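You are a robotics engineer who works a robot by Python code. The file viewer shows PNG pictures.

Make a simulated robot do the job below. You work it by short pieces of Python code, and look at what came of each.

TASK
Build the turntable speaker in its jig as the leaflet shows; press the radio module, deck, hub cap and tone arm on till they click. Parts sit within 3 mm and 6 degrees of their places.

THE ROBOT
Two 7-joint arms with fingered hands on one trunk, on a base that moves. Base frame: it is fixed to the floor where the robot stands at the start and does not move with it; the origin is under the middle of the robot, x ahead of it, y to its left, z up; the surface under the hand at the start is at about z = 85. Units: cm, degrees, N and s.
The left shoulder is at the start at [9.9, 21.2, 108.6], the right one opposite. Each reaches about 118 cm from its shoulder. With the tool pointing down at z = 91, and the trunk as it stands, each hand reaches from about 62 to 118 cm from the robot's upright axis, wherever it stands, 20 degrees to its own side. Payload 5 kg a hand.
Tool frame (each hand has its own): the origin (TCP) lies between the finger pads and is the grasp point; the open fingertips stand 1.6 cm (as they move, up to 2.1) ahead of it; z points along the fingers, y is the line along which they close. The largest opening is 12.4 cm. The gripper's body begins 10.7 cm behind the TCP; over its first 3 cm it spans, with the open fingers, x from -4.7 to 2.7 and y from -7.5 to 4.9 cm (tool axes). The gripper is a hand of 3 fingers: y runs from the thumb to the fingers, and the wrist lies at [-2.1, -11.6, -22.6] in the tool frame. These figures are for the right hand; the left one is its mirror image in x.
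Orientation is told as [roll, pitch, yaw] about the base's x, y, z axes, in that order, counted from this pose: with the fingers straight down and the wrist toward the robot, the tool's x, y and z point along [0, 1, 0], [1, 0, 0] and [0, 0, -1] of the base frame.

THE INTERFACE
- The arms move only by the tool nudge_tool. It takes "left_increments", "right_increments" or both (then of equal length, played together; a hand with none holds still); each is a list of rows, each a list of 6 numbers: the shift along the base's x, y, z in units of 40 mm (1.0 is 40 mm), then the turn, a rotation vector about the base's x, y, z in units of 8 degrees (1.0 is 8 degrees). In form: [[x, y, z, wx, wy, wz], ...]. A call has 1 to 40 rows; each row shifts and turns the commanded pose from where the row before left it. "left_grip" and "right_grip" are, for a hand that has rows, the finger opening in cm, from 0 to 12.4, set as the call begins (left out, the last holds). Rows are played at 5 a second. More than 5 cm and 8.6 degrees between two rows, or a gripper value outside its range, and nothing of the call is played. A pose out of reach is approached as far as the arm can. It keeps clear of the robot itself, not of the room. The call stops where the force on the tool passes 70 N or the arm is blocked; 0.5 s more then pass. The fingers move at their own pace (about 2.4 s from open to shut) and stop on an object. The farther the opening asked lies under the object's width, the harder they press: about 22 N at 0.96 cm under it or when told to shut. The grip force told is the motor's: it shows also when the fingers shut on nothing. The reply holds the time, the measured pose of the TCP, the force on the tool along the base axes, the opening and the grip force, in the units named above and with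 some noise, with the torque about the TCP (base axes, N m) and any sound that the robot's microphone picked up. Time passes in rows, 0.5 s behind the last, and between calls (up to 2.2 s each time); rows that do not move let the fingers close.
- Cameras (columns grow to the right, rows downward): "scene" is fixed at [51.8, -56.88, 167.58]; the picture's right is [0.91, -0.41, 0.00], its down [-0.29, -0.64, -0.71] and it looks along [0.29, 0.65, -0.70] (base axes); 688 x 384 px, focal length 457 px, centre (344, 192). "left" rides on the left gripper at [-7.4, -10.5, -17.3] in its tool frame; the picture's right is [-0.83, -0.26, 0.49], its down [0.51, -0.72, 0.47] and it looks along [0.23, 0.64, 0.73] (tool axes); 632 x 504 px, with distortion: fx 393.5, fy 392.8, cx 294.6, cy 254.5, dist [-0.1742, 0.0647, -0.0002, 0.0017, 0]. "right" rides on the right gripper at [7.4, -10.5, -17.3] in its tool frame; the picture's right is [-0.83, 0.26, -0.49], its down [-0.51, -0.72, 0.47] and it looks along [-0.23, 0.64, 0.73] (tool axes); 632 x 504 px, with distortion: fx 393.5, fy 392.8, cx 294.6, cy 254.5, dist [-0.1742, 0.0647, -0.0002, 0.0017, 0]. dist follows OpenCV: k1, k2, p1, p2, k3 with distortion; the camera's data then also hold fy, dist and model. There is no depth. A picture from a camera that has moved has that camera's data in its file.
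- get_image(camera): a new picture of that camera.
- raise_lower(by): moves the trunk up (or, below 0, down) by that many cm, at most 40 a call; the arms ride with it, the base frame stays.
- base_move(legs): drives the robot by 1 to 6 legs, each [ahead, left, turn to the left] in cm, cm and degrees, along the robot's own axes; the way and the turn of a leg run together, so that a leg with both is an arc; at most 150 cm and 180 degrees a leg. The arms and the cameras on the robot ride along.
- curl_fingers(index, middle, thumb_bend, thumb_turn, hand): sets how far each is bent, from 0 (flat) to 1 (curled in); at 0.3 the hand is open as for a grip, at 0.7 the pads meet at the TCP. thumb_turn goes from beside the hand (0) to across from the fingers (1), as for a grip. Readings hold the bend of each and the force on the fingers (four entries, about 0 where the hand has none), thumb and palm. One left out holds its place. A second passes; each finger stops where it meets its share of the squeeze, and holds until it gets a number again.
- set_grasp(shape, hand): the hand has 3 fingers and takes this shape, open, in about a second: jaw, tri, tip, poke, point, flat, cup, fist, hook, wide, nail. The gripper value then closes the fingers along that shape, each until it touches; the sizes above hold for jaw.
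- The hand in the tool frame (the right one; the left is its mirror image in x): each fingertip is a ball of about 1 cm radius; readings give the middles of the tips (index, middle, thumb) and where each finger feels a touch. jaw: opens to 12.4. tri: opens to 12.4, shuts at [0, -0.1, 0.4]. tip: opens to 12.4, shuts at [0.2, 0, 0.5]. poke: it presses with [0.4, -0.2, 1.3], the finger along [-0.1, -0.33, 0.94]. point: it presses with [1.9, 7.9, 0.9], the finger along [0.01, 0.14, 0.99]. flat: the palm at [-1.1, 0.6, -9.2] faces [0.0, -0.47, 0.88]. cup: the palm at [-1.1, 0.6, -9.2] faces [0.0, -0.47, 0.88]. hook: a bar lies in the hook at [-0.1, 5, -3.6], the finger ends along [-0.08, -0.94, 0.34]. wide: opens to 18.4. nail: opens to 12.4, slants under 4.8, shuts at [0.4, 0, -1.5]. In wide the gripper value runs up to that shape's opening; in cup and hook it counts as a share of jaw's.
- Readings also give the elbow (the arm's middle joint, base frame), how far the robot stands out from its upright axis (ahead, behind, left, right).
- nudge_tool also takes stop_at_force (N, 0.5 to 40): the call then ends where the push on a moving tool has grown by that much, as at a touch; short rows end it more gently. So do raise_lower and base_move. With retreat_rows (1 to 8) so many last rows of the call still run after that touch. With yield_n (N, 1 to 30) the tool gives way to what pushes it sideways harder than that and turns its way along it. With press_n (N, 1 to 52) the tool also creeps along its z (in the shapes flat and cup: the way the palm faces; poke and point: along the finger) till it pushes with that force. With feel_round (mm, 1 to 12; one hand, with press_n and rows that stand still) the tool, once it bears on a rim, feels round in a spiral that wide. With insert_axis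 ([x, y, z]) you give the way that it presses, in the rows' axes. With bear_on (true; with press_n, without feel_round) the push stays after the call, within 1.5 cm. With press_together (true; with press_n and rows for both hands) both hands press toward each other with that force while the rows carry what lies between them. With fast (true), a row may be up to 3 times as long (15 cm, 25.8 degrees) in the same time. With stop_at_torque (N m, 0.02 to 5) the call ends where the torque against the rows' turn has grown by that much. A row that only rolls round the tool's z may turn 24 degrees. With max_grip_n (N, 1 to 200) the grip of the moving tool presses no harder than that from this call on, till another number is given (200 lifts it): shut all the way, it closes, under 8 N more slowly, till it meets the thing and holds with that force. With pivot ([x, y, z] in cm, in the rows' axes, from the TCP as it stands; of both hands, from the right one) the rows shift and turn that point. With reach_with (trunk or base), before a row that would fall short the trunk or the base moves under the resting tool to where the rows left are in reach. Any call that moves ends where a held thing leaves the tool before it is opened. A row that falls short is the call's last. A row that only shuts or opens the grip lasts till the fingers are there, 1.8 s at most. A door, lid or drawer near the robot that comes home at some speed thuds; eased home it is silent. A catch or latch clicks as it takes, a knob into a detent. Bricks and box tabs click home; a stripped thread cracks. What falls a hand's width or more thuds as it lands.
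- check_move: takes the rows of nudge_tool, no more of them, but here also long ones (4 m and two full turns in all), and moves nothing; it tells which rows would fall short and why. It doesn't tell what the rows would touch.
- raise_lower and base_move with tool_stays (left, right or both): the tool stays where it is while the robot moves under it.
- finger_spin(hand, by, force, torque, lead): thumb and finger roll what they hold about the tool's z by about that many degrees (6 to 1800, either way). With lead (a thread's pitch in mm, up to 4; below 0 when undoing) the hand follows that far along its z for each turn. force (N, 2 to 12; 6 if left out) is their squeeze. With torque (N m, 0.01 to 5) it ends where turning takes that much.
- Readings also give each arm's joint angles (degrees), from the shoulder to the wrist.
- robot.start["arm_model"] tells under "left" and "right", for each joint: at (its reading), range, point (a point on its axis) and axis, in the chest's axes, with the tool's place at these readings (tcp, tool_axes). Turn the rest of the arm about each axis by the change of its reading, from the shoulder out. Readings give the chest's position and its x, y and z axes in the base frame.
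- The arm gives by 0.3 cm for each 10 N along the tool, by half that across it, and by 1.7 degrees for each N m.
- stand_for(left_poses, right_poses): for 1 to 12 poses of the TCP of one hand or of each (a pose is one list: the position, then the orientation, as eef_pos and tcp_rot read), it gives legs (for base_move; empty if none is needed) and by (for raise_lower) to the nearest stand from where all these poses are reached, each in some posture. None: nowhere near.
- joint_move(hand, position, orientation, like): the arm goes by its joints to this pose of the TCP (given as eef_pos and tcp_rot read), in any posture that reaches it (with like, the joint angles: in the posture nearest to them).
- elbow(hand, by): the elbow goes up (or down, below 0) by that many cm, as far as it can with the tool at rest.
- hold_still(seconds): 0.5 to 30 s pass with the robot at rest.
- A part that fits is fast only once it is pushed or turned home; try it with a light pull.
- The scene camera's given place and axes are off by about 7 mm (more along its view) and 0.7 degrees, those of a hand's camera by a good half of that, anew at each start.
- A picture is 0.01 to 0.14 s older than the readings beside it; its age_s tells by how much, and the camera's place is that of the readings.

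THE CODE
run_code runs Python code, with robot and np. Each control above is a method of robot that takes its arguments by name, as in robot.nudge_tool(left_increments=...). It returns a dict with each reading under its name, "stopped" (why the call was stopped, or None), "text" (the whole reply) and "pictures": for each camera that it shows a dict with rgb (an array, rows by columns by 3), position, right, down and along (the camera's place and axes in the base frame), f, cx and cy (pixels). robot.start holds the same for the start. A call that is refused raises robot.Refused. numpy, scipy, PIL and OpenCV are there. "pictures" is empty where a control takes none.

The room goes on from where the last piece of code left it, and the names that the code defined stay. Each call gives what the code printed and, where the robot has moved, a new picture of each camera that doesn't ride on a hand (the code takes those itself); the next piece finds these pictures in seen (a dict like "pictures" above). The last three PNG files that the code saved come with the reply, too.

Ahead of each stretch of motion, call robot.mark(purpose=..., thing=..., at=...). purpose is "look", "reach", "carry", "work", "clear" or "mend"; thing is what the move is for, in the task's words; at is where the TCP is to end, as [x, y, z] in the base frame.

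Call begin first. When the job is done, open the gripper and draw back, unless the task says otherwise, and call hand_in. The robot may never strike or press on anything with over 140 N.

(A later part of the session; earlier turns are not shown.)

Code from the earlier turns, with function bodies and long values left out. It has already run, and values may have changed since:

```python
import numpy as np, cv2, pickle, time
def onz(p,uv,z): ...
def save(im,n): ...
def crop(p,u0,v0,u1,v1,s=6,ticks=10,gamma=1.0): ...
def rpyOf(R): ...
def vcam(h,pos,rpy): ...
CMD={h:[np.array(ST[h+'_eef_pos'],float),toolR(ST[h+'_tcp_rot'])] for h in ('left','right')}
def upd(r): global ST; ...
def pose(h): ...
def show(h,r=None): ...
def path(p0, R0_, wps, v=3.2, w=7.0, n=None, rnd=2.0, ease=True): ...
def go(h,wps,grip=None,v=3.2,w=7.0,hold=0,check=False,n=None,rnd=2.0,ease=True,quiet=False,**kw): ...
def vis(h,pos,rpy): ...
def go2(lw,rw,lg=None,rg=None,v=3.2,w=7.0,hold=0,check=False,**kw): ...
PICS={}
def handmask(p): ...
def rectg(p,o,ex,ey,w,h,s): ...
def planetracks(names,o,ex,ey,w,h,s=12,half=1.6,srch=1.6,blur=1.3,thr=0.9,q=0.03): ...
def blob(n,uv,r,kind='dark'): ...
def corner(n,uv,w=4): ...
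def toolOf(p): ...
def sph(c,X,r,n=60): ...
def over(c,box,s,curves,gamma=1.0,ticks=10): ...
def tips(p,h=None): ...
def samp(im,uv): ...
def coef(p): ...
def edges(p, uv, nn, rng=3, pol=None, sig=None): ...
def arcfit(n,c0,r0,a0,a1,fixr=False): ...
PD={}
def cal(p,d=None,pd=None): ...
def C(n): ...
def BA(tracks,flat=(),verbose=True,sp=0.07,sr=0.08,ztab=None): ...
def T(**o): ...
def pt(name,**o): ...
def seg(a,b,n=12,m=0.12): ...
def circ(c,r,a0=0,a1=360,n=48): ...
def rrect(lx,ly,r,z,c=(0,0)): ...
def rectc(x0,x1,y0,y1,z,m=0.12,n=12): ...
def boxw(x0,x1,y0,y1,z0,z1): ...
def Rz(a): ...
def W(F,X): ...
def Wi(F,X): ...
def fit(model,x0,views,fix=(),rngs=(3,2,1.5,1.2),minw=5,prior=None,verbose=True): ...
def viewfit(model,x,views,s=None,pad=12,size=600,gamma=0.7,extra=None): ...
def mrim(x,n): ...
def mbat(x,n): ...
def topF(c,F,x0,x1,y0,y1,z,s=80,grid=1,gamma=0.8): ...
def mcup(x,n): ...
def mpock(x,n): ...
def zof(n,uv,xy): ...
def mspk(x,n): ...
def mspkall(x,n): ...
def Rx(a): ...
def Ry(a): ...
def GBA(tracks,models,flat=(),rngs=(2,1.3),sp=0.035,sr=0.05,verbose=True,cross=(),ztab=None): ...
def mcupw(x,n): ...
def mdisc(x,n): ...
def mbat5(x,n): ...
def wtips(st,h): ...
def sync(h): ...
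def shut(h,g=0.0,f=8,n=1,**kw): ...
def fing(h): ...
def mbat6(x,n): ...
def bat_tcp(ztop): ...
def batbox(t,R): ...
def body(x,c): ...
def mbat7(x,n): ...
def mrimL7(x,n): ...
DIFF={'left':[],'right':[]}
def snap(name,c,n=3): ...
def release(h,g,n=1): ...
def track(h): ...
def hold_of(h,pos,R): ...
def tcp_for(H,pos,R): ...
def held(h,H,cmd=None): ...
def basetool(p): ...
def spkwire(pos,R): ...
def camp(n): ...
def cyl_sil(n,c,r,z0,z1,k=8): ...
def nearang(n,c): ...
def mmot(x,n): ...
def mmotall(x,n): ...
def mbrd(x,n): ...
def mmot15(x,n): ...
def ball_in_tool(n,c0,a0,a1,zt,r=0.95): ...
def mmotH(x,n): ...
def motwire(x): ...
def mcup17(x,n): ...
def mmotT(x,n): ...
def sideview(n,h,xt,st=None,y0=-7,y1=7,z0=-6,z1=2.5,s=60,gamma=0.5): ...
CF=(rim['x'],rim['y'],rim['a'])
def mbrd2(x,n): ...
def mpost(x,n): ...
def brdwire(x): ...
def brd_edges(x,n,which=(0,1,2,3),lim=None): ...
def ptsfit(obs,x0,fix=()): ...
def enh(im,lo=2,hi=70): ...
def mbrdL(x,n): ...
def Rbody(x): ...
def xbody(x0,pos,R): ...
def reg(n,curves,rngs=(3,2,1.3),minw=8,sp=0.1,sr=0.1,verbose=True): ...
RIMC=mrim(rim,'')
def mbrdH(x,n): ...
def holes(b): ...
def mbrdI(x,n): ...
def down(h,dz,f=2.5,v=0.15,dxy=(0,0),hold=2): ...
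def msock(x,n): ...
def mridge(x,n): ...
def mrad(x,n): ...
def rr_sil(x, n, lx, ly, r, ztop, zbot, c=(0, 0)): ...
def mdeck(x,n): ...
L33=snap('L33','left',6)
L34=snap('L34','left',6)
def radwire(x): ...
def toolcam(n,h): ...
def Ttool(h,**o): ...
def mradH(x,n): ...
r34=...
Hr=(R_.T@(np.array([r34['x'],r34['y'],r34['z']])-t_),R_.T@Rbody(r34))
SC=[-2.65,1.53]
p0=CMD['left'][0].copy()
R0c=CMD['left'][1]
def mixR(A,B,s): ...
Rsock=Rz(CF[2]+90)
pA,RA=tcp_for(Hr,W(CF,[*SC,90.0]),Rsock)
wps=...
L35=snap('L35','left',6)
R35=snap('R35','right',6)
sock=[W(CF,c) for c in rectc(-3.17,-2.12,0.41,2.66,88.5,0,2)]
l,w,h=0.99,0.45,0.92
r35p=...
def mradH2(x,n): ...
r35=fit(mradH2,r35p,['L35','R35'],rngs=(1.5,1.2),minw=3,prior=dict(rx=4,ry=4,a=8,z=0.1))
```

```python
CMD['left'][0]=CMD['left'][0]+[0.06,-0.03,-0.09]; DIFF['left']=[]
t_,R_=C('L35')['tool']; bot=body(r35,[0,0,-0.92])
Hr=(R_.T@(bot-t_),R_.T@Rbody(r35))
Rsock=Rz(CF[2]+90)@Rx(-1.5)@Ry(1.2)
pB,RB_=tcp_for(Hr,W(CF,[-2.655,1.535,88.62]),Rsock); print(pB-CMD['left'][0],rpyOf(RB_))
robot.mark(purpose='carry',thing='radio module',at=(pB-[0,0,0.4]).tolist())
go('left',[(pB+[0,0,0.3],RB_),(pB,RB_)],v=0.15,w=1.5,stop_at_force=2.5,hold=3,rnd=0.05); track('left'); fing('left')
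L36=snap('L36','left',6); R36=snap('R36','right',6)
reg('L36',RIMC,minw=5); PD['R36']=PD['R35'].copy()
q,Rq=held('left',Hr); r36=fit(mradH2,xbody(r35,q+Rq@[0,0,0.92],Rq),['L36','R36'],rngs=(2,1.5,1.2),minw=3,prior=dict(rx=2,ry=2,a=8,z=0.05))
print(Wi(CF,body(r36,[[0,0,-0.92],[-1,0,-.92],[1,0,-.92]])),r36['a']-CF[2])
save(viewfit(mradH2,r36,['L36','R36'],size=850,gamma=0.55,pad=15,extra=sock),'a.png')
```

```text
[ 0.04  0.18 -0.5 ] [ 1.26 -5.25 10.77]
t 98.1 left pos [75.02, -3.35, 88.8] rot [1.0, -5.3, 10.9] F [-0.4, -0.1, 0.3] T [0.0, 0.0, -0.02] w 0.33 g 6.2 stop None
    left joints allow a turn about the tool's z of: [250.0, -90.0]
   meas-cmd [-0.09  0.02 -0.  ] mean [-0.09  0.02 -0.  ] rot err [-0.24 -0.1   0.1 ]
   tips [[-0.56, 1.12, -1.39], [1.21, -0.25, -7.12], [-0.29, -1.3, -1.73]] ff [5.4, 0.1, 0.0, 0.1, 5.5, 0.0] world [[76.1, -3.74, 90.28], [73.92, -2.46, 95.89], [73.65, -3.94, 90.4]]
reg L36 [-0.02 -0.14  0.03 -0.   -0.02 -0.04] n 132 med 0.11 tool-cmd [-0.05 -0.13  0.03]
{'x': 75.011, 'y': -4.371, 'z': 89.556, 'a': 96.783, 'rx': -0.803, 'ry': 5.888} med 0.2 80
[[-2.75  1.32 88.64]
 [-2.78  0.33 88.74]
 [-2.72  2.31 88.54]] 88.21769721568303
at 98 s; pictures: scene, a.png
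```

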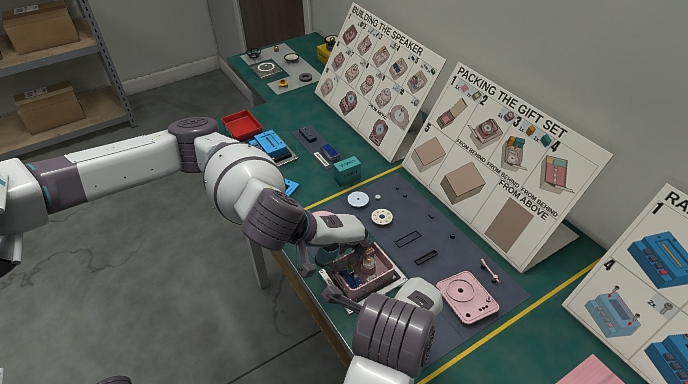

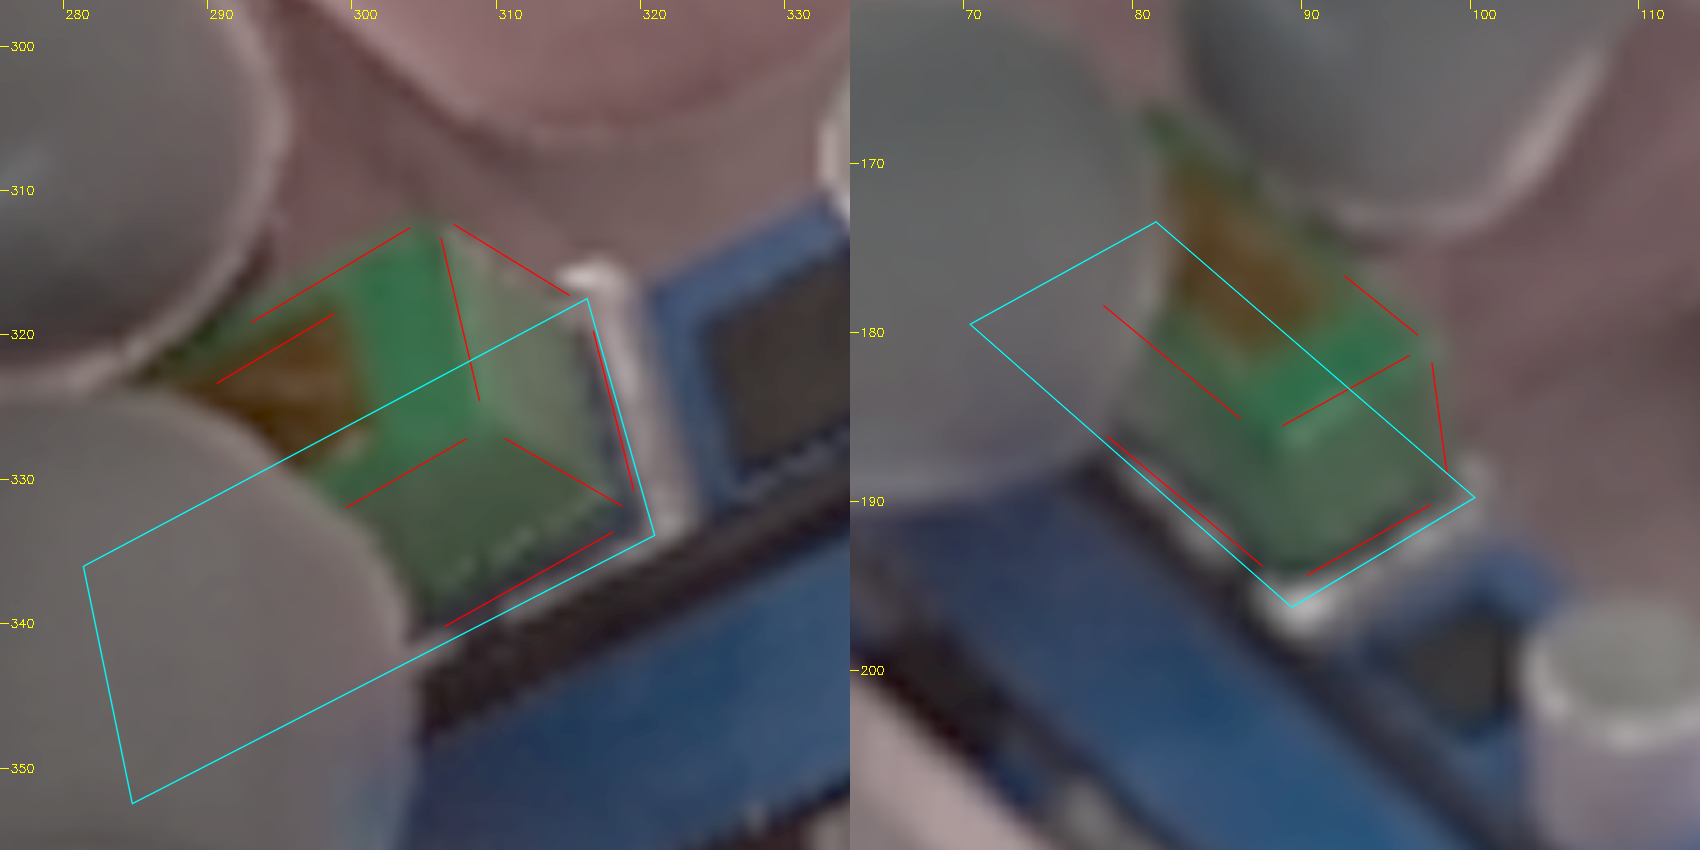

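```python
t_,R_=C('L36')['tool']; q=t_+R_@Hr[0]; print('bottom',Wi(CF,q))
c=C('L36')
for uv,z in (((318.6,332.2),q[2]+0.02),((315,318),q[2]+0.04),((322,333.5),88.52),((317.4,316.6),88.52),((305,341.7),88.52),((305,339),q[2])): print(uv,Wi(CF,onz(c,uv,z)))
c=C('R36')
for uv,z in (((89.7,194.7),q[2]+0.02),((98.5,188.7),q[2]+0.04),((89.5,196.4),88.52),((100.2,189),88.52)): print(uv,Wi(CF,onz(c,uv,z)))
save(np.hstack([crop(L36,280,305,332,350,17,5,0.6),crop(R36,68,163,120,208,17,5,0.6)]),'a.png')
```

```text
bottom [-2.72  1.42 88.66]
(318.6, 332.2) [-3.13  0.44 88.68]
(315, 318) [-2.26  0.41 88.7 ]
(322, 333.5) [-3.19  0.34 88.52]
(317.4, 316.6) [-2.12  0.33 88.52]
(305, 341.7) [-3.16  1.37 88.52]
(305, 339) [-3.11  1.27 88.66]
(89.7, 194.7) [-3.15  0.39 88.68]
(98.5, 188.7) [-2.26  0.44 88.7 ]
(89.5, 196.4) [-3.18  0.38 88.52]
(100.2, 189) [-2.08  0.46 88.52]
at 98 s; pictures: a.png
```

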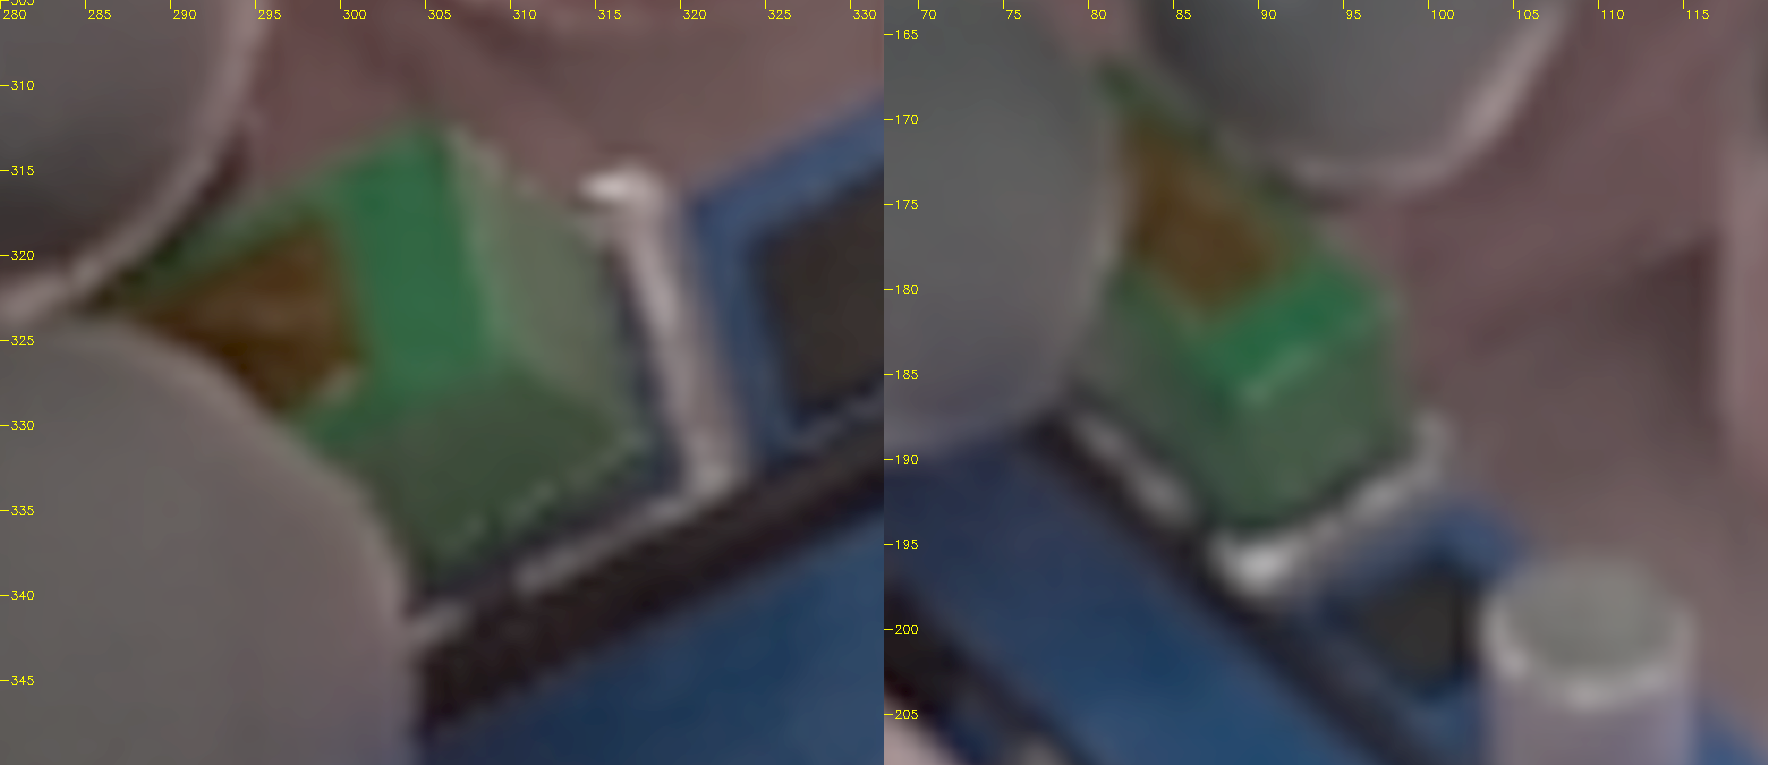

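```python
p0=CMD['left'][0].copy()
robot.mark(purpose='carry',thing='radio module',at=(p0+[0.04,0.1,-0.45]).tolist())
r=go('left',[(p0+[0.04,0.10,-0.03],None),(p0+[0.04,0.10,-0.55],None)],v=0.07,stop_at_force=3.5,hold=2,rnd=0.01,ease=False); fing('left')
if r['stopped']: CMD['left']=[np.r_[(p0+[0.04,0.1,0])[:2],pose('left')[0][2]],RB_]
L37=snap('L37','left',6); R37=snap('R37','right',6)
reg('L37',RIMC,minw=5); PD['R37']=PD['R35'].copy()
t_,R_=C('L37')['tool']; print('bottom',Wi(CF,t_+R_@Hr[0]))
rseat=dict(x=W(CF,[-2.65,1.52,0])[0],y=W(CF,[-2.65,1.52,0])[1],z=89.14,a=CF[2]+90)
wv=[(c,(255,0,0)) for c in radwire(rseat)]
save(np.hstack([over(C('L37'),(275,295,335,350),15,wv,0.6),over(C('R37'),(62,160,122,215),15,wv,0.6)]),'a.png')
```

```text
t 100.0 left pos [74.99, -3.44, 88.73] rot [1.0, -5.3, 10.9] F [-0.8, 0.3, 0.3] T [0.0, 0.07, -0.04] w 0.33 g 7.1 stop stopped in row 7 (left hand): the force on the tool changed by as much as was asked; the commanded pose now lies on the row's line, as far along as the tool got
    left joints allow a turn about the tool's z of: [250.0, -90.0] | stopped in row 7 (left hand): the force on the tool changed by as much as was asked; the commanded pose now lies on the row's line, as far along as the tool got
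   tips [[-0.56, 1.12, -1.39], [1.21, -0.25, -7.12], [-0.29, -1.3, -1.73]] ff [5.5, 0.1, 0.1, 0.0, 6.1, 0.0] world [[76.07, -3.83, 90.21], [73.89, -2.55, 95.82], [73.62, -4.03, 90.33]]
reg L37 [ 0.01 -0.09 -0.02 -0.01 -0.01 -0.04] n 133 med 0.11 tool-cmd [-0.04 -0.15 -0.01]
bottom [-2.66  1.48 88.55]
at 100 s; pictures: scene, a.png
```

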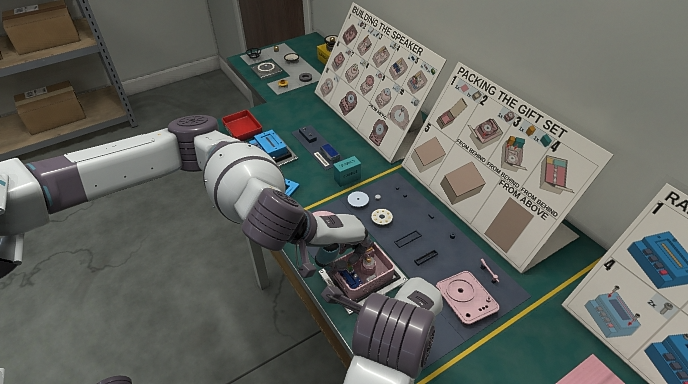

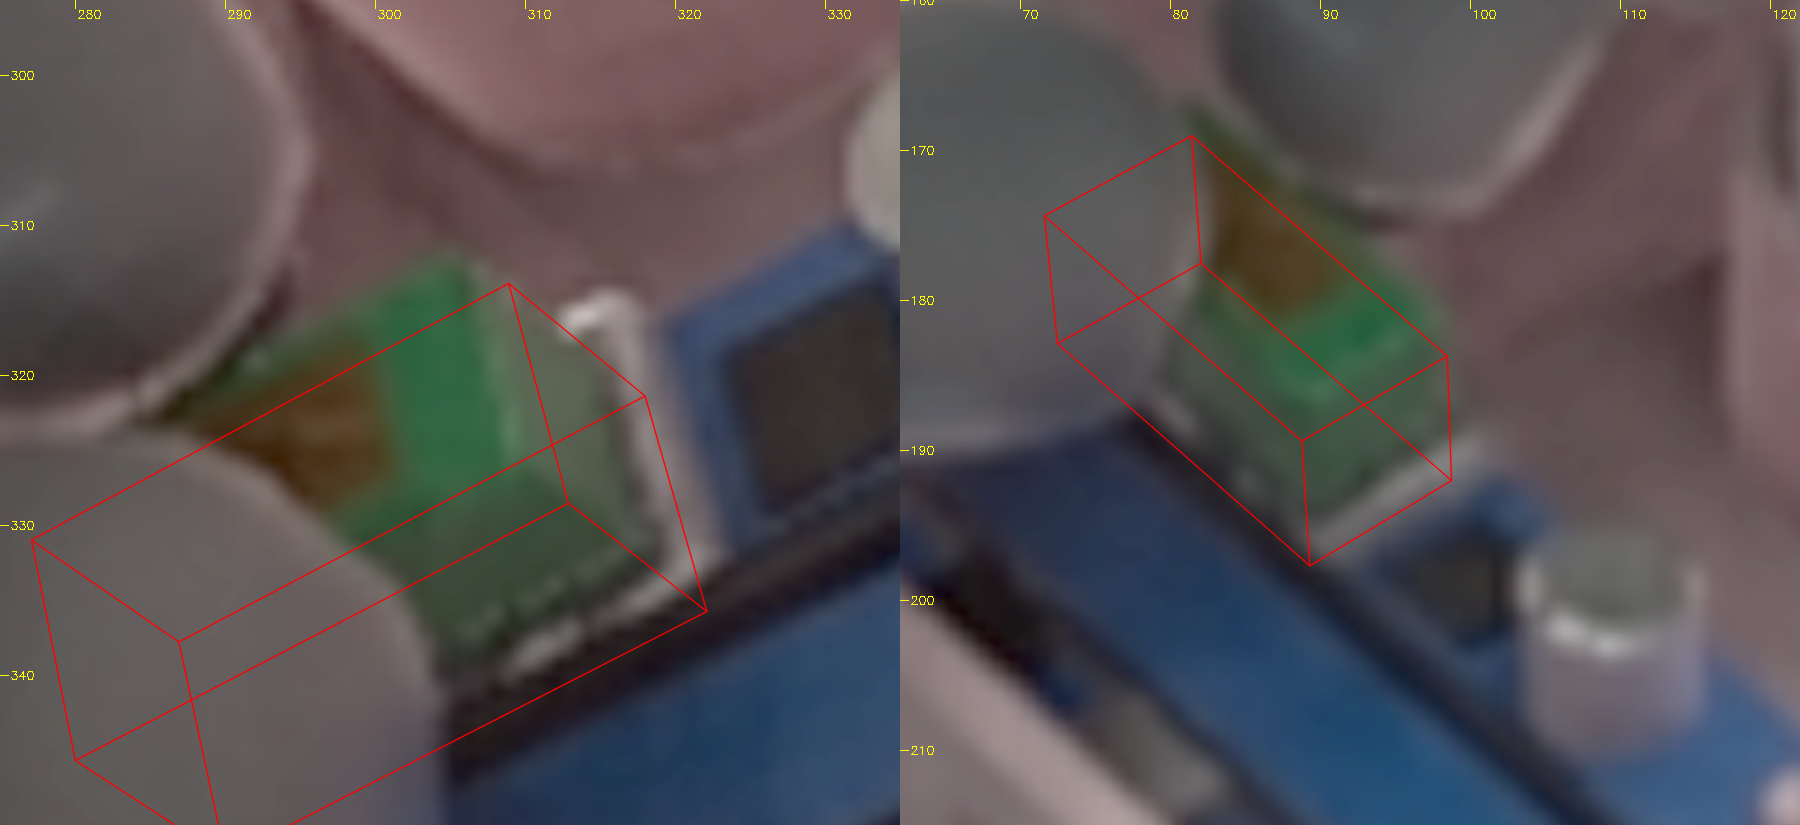

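```python
def press(h,f,n=5,axis=(0,0,-1),**kw):
    m0=pose(h)[0]
    r=upd(robot.nudge_tool(**{h+'_increments':[[0]*6]*n},press_n=f,insert_axis=list(axis),**kw)); show(h); fing(h)
    print('   moved',pose(h)[0]-m0); CMD[h]=[pose(h)[0],CMD[h][1]]; return r
robot.mark(purpose='work',thing='radio module',at=(CMD['left'][0]-[0,0,0.35]).tolist())
try:
    press('left',6,6)
except robot.Refused as e: print('refused',e)
L38=snap('L38','left',6); R38=snap('R38','right',6)
reg('L38',RIMC,minw=5); PD['R38']=PD['R35'].copy()
save(np.hstack([over(C('L38'),(275,295,335,350),15,wv,0.6),over(C('R38'),(62,160,122,215),15,wv,0.6)]),'a.png')
print(C('L38')['tool'][0]-C('L37')['tool'][0])
```

```text
t 101.3 left pos [74.98, -3.43, 88.68] rot [0.9, -5.2, 10.9] F [0.4, 0.3, 5.3] T [-0.06, 0.15, 0.0] w 0.34 g 7.0 stop None
    left joints allow a turn about the tool's z of: [250.0, -90.0]
   tips [[-0.56, 1.12, -1.39], [1.21, -0.25, -7.12], [-0.29, -1.3, -1.73]] ff [6.3, 0.0, 0.0, 0.0, 11.5, 0.0] world [[76.06, -3.81, 90.16], [73.89, -2.52, 95.77], [73.62, -4.02, 90.28]]
   moved [-0.01  0.01 -0.05]
reg L38 [ 0.1   0.    0.   -0.01  0.01 -0.01] n 133 med 0.11 tool-cmd [ 0.12  0.02 -0.  ]
[-0.02  0.01 -0.05]
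at 101 s; pictures: scene, a.png
```

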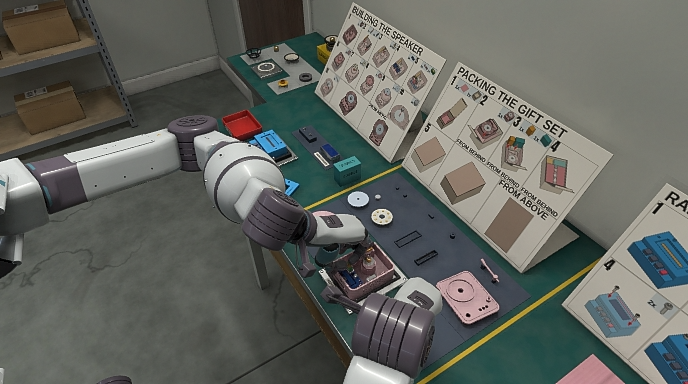

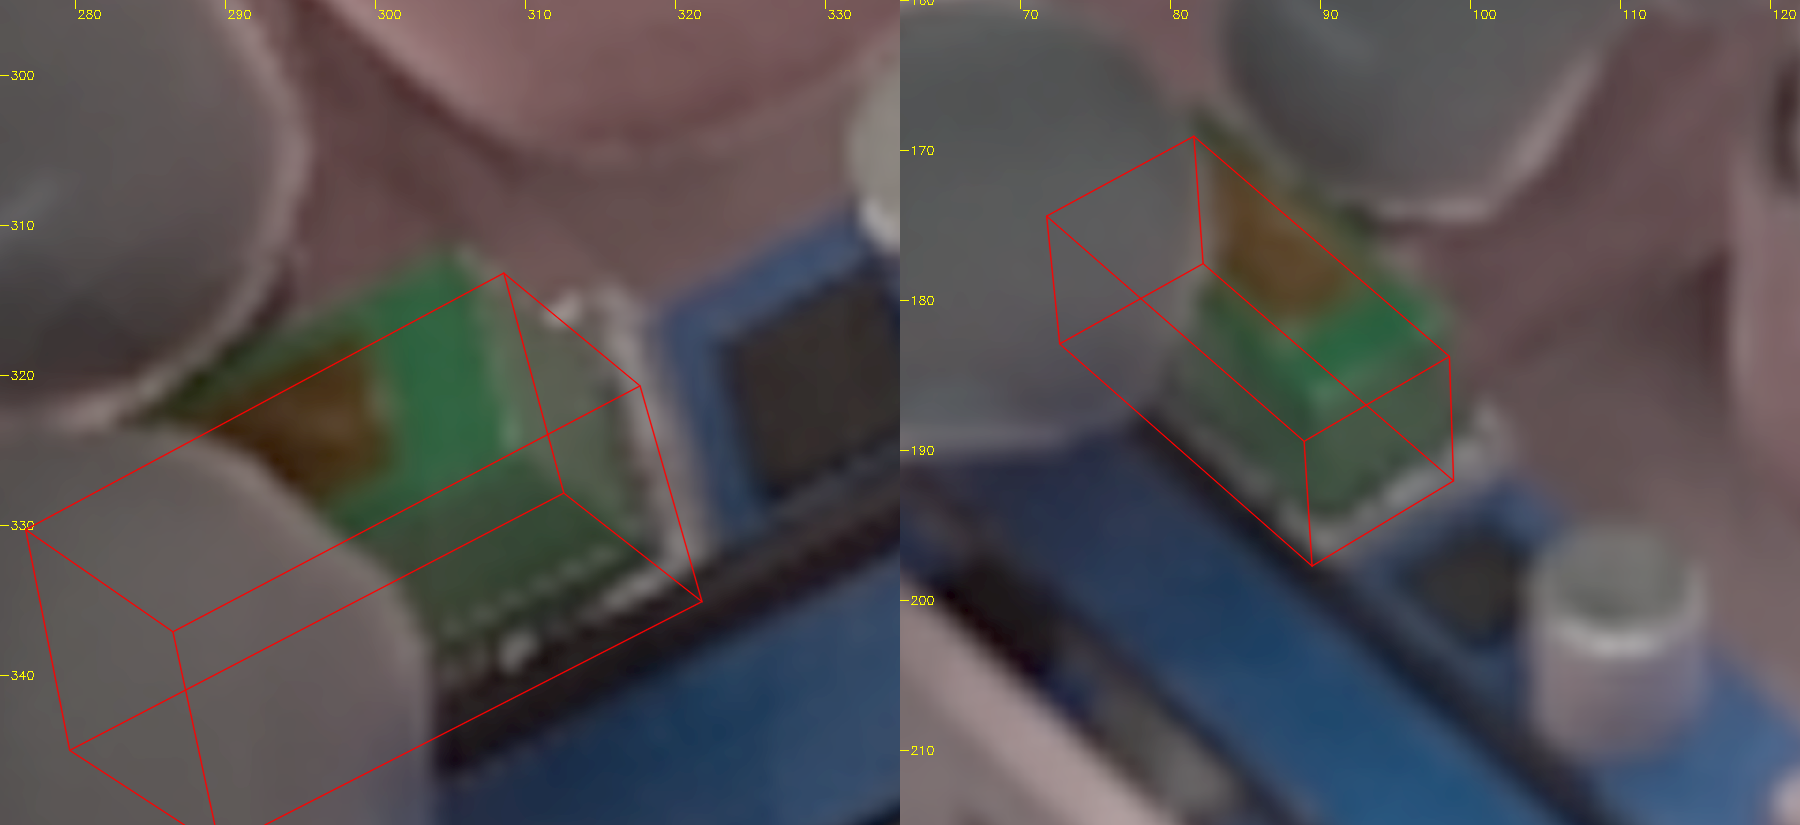

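```python
p0=CMD['left'][0].copy()
robot.mark(purpose='clear',thing='radio module',at=(p0+[0,0,1.2]).tolist())
go('left',[(p0+[0,0,0.06],None)],n=1)
release('left',0.95)
L39=snap('L39','left',6); R39=snap('R39','right',6); fing('left')
reg('L39',RIMC,minw=5); PD['R39']=PD['R35'].copy()
save(np.hstack([over(C('L39'),(275,295,335,350),15,wv,0.6),over(C('R39'),(62,160,122,215),15,wv,0.6)]),'a.png')
```

```text
t 101.8 left pos [74.98, -3.39, 88.68] rot [0.9, -5.2, 10.9] F [1.1, -0.9, 5.6] T [-0.03, 0.13, 0.03] w 0.38 g 7.3 stop None
    left joints allow a turn about the tool's z of: [250.0, -90.0]
t 103.7 left pos [75.07, -3.18, 88.61] rot [1.0, -5.3, 10.9] F [0.7, 0.9, 1.1] T [0.0, 0.01, 0.02] w 0.85 g 0.2 stop None
    left joints allow a turn about the tool's z of: [250.0, -90.0]
   tips [[-0.6, 1.4, -1.41], [1.21, -0.25, -7.12], [-0.23, -1.49, -1.7]] ff [0.0, 0.0, 0.0, 0.0, 1.3, 0.0] world [[76.43, -3.55, 90.13], [73.97, -2.29, 95.7], [73.51, -3.75, 90.16]]
reg L39 [ 0.09 -0.04  0.04 -0.02 -0.   -0.02] n 135 med 0.12 tool-cmd [0.14 0.06 0.  ]
at 104 s; pictures: scene, a.png
```

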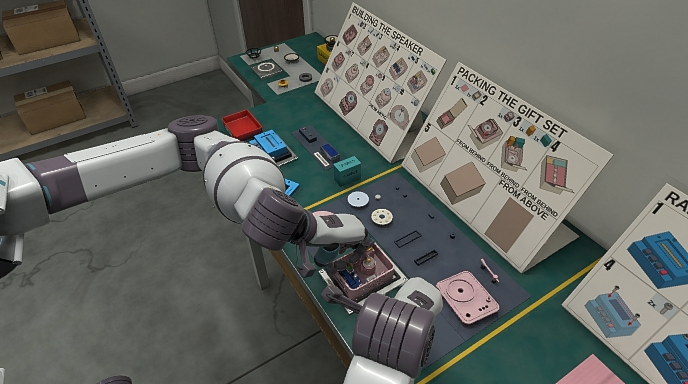

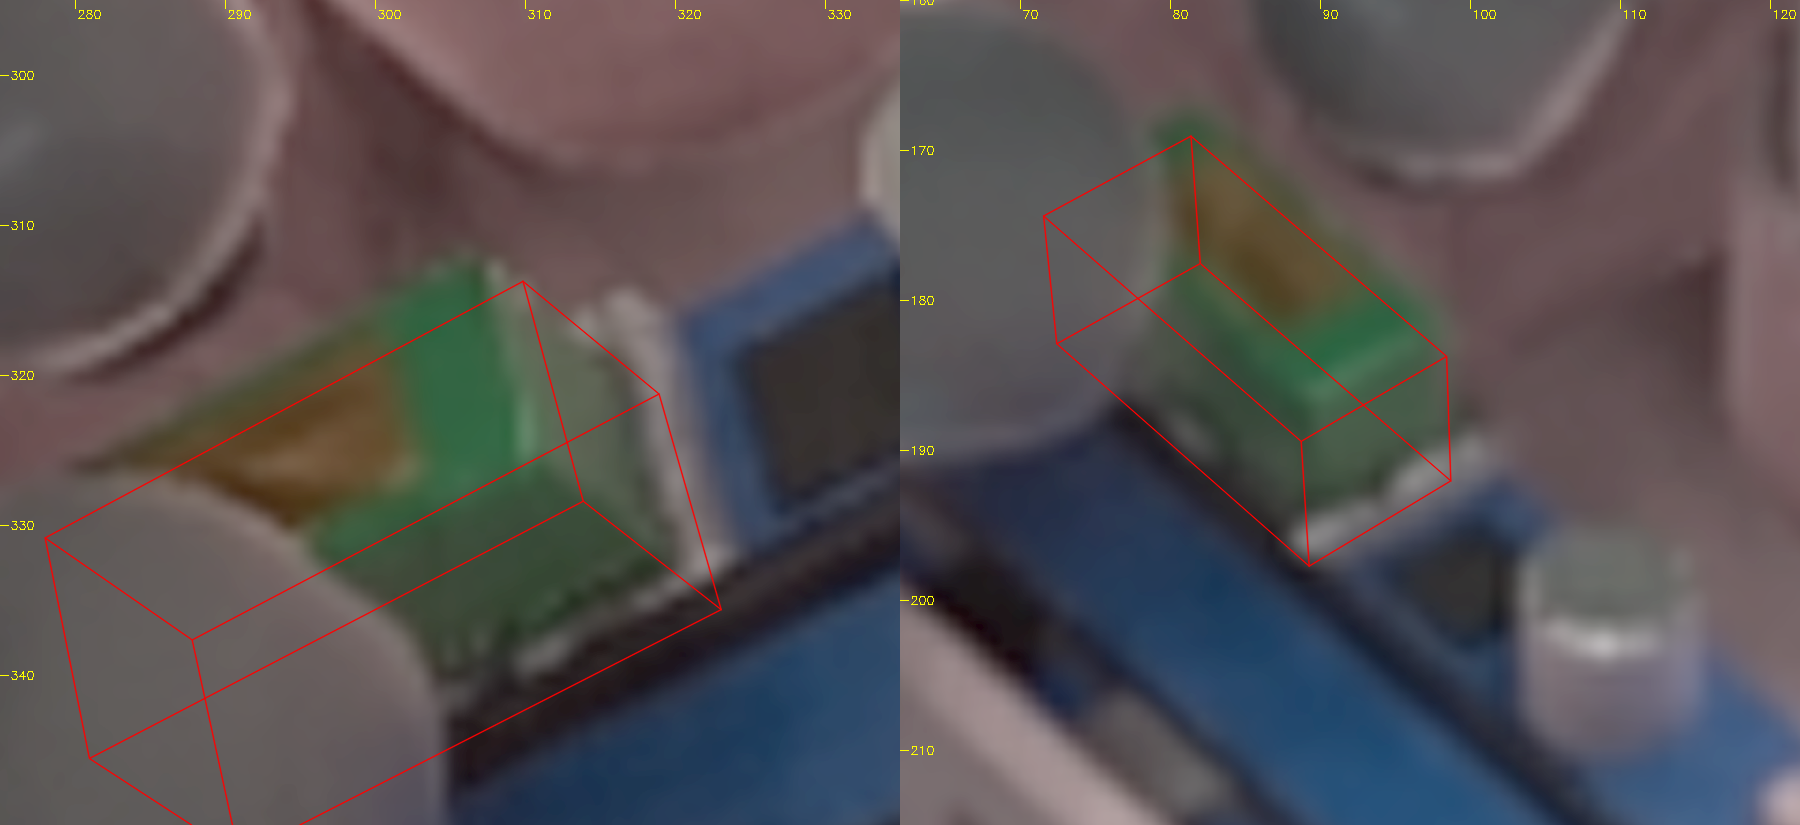

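```python
import inspect
snap('L40','left'); snap('R40','right'); snap('S40','scene')
PD['R40']=PD['R35'].copy()
from PIL import Image
save(cv2.resize(PICS['L40']['rgb'],None,fx=2,fy=2,interpolation=cv2.INTER_CUBIC),'a.png')
save(cv2.resize(PICS['R40']['rgb'],None,fx=2,fy=2,interpolation=cv2.INTER_CUBIC),'b.png')
save(cv2.resize(PICS['S40']['rgb'],None,fx=2,fy=2,interpolation=cv2.INTER_CUBIC),'c.png')
print(list(PICS.keys())); print(list(PD.keys()))
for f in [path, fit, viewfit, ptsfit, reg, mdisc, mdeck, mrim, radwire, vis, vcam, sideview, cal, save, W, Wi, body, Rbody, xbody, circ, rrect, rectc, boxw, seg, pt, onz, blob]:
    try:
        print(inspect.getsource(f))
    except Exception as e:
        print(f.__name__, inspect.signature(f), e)
```

```text
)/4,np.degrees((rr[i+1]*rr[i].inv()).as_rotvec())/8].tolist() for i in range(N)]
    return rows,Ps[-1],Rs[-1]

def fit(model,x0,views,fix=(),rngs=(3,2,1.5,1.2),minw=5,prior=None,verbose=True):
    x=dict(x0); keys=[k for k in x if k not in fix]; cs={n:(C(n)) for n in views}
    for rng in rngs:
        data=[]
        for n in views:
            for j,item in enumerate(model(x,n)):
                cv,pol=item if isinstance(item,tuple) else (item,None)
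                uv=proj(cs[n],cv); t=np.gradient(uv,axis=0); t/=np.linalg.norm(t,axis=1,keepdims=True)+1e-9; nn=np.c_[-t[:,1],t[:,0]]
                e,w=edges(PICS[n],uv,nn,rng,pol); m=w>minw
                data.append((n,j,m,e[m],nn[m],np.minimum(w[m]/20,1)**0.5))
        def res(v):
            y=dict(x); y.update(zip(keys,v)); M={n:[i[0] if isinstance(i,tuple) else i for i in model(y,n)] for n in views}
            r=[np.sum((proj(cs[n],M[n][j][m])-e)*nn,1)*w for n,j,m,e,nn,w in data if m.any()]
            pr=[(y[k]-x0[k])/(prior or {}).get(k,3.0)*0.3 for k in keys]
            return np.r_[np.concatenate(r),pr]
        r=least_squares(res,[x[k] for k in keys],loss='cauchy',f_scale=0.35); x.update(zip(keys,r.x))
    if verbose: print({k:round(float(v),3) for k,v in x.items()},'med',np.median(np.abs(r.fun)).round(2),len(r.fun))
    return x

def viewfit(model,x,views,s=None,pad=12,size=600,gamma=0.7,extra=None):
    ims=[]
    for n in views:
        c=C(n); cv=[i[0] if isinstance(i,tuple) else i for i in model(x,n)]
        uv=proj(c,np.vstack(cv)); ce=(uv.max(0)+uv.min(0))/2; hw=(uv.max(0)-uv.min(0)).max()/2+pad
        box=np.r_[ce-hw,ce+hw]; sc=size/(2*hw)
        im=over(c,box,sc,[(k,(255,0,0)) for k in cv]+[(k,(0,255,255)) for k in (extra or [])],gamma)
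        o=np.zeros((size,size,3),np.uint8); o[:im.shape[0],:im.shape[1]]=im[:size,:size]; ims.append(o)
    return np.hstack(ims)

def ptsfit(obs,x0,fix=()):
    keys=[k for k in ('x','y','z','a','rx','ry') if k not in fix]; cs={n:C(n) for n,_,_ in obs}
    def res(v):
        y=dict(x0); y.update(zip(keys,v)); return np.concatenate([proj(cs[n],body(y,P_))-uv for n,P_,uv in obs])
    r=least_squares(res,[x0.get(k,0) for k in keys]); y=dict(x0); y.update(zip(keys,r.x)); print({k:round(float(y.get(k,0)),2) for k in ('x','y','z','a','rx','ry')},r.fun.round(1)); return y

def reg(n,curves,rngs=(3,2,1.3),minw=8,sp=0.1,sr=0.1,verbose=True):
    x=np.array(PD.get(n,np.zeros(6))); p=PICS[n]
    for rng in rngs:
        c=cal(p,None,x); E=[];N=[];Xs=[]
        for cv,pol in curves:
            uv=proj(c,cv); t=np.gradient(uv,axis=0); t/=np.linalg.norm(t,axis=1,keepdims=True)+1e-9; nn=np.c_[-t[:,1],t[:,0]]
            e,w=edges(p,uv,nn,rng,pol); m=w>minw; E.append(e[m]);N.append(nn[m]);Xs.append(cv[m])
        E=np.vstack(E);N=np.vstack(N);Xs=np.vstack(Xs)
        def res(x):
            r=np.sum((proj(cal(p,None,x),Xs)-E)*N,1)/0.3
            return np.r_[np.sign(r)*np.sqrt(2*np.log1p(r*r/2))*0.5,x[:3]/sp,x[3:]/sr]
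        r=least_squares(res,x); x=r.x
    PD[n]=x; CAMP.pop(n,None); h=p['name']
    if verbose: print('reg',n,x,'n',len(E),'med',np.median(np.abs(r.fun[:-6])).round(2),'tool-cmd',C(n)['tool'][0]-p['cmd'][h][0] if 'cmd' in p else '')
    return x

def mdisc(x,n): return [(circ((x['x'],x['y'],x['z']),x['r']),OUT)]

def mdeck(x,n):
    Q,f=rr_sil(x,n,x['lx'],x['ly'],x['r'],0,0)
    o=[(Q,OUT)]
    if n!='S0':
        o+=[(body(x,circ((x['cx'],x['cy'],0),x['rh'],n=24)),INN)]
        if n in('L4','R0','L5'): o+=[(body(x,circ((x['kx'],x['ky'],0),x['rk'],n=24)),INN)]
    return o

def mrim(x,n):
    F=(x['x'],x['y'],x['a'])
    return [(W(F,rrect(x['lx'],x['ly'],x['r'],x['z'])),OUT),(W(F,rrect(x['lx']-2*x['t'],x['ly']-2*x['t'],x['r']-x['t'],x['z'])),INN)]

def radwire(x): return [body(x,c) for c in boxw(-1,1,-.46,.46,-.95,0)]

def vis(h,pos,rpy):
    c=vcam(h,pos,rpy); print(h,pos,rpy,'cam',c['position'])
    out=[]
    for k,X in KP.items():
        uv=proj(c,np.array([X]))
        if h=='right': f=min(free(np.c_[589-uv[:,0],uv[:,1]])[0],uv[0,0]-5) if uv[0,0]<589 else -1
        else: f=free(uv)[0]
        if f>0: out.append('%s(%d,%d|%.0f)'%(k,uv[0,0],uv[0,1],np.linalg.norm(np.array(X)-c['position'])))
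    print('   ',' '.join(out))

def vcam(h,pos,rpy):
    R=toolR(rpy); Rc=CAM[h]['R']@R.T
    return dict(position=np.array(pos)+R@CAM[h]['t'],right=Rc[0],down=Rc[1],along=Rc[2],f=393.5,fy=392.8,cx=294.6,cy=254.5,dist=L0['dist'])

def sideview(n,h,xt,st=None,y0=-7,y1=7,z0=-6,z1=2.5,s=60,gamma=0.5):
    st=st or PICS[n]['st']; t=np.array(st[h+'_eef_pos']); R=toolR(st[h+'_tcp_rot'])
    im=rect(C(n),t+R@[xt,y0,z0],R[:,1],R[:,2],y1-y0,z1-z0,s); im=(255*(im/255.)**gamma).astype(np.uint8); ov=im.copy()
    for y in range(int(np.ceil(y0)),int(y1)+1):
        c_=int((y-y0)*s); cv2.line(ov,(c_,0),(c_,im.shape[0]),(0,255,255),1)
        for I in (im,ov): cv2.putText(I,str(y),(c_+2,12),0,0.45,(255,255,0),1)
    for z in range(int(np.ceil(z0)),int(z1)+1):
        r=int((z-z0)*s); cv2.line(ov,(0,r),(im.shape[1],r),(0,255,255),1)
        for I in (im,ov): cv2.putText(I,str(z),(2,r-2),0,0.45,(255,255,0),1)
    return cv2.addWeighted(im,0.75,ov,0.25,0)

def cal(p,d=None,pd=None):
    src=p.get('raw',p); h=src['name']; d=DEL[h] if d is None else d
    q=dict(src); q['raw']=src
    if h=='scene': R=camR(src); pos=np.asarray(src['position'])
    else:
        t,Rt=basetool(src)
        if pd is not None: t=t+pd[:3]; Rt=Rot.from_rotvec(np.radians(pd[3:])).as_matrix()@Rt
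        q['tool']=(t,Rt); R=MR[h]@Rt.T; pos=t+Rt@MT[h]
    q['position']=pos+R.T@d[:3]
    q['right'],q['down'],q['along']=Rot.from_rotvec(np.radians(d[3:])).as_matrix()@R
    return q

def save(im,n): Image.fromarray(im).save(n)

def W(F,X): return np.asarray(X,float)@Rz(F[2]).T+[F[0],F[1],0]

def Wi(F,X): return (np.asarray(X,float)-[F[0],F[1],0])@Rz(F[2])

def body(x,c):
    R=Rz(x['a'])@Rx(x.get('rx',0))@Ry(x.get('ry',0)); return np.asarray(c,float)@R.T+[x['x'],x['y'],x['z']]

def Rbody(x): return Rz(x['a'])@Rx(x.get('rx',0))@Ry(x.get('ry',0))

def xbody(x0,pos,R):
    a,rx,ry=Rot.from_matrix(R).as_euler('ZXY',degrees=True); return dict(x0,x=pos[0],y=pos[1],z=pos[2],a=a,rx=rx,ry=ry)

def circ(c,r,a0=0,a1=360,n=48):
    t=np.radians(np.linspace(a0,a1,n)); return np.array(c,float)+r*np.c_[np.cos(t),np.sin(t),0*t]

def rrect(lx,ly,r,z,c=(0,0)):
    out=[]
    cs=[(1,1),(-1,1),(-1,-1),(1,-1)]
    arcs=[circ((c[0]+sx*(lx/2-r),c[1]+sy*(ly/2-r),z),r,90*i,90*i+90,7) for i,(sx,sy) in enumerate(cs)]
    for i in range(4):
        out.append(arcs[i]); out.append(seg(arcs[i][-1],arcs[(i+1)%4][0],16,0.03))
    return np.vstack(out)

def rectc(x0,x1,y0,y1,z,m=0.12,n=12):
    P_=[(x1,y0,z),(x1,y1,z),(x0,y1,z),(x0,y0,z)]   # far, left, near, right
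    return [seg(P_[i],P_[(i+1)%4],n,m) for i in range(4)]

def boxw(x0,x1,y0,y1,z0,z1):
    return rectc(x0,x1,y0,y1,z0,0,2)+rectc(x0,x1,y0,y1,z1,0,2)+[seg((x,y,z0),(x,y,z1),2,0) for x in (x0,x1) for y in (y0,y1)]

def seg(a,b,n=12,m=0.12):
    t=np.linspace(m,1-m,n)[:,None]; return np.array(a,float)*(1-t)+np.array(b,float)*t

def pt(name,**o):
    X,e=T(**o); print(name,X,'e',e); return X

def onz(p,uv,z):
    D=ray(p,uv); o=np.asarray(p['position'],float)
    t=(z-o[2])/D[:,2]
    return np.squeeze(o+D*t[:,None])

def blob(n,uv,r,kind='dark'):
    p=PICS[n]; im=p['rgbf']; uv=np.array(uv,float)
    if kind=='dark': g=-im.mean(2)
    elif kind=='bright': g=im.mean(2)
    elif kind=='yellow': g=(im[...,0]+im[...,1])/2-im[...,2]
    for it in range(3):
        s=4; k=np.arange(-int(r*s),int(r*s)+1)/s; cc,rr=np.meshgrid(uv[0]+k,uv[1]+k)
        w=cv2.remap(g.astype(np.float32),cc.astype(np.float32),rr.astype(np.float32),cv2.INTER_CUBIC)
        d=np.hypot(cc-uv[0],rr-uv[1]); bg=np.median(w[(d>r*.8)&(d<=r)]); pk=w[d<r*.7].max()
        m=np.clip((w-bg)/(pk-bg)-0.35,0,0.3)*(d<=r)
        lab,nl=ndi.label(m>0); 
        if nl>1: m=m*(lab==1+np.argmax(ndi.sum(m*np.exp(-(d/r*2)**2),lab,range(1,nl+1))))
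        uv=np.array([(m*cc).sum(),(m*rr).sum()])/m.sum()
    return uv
at 104 s; pictures: a.png, b.png, c.png
```

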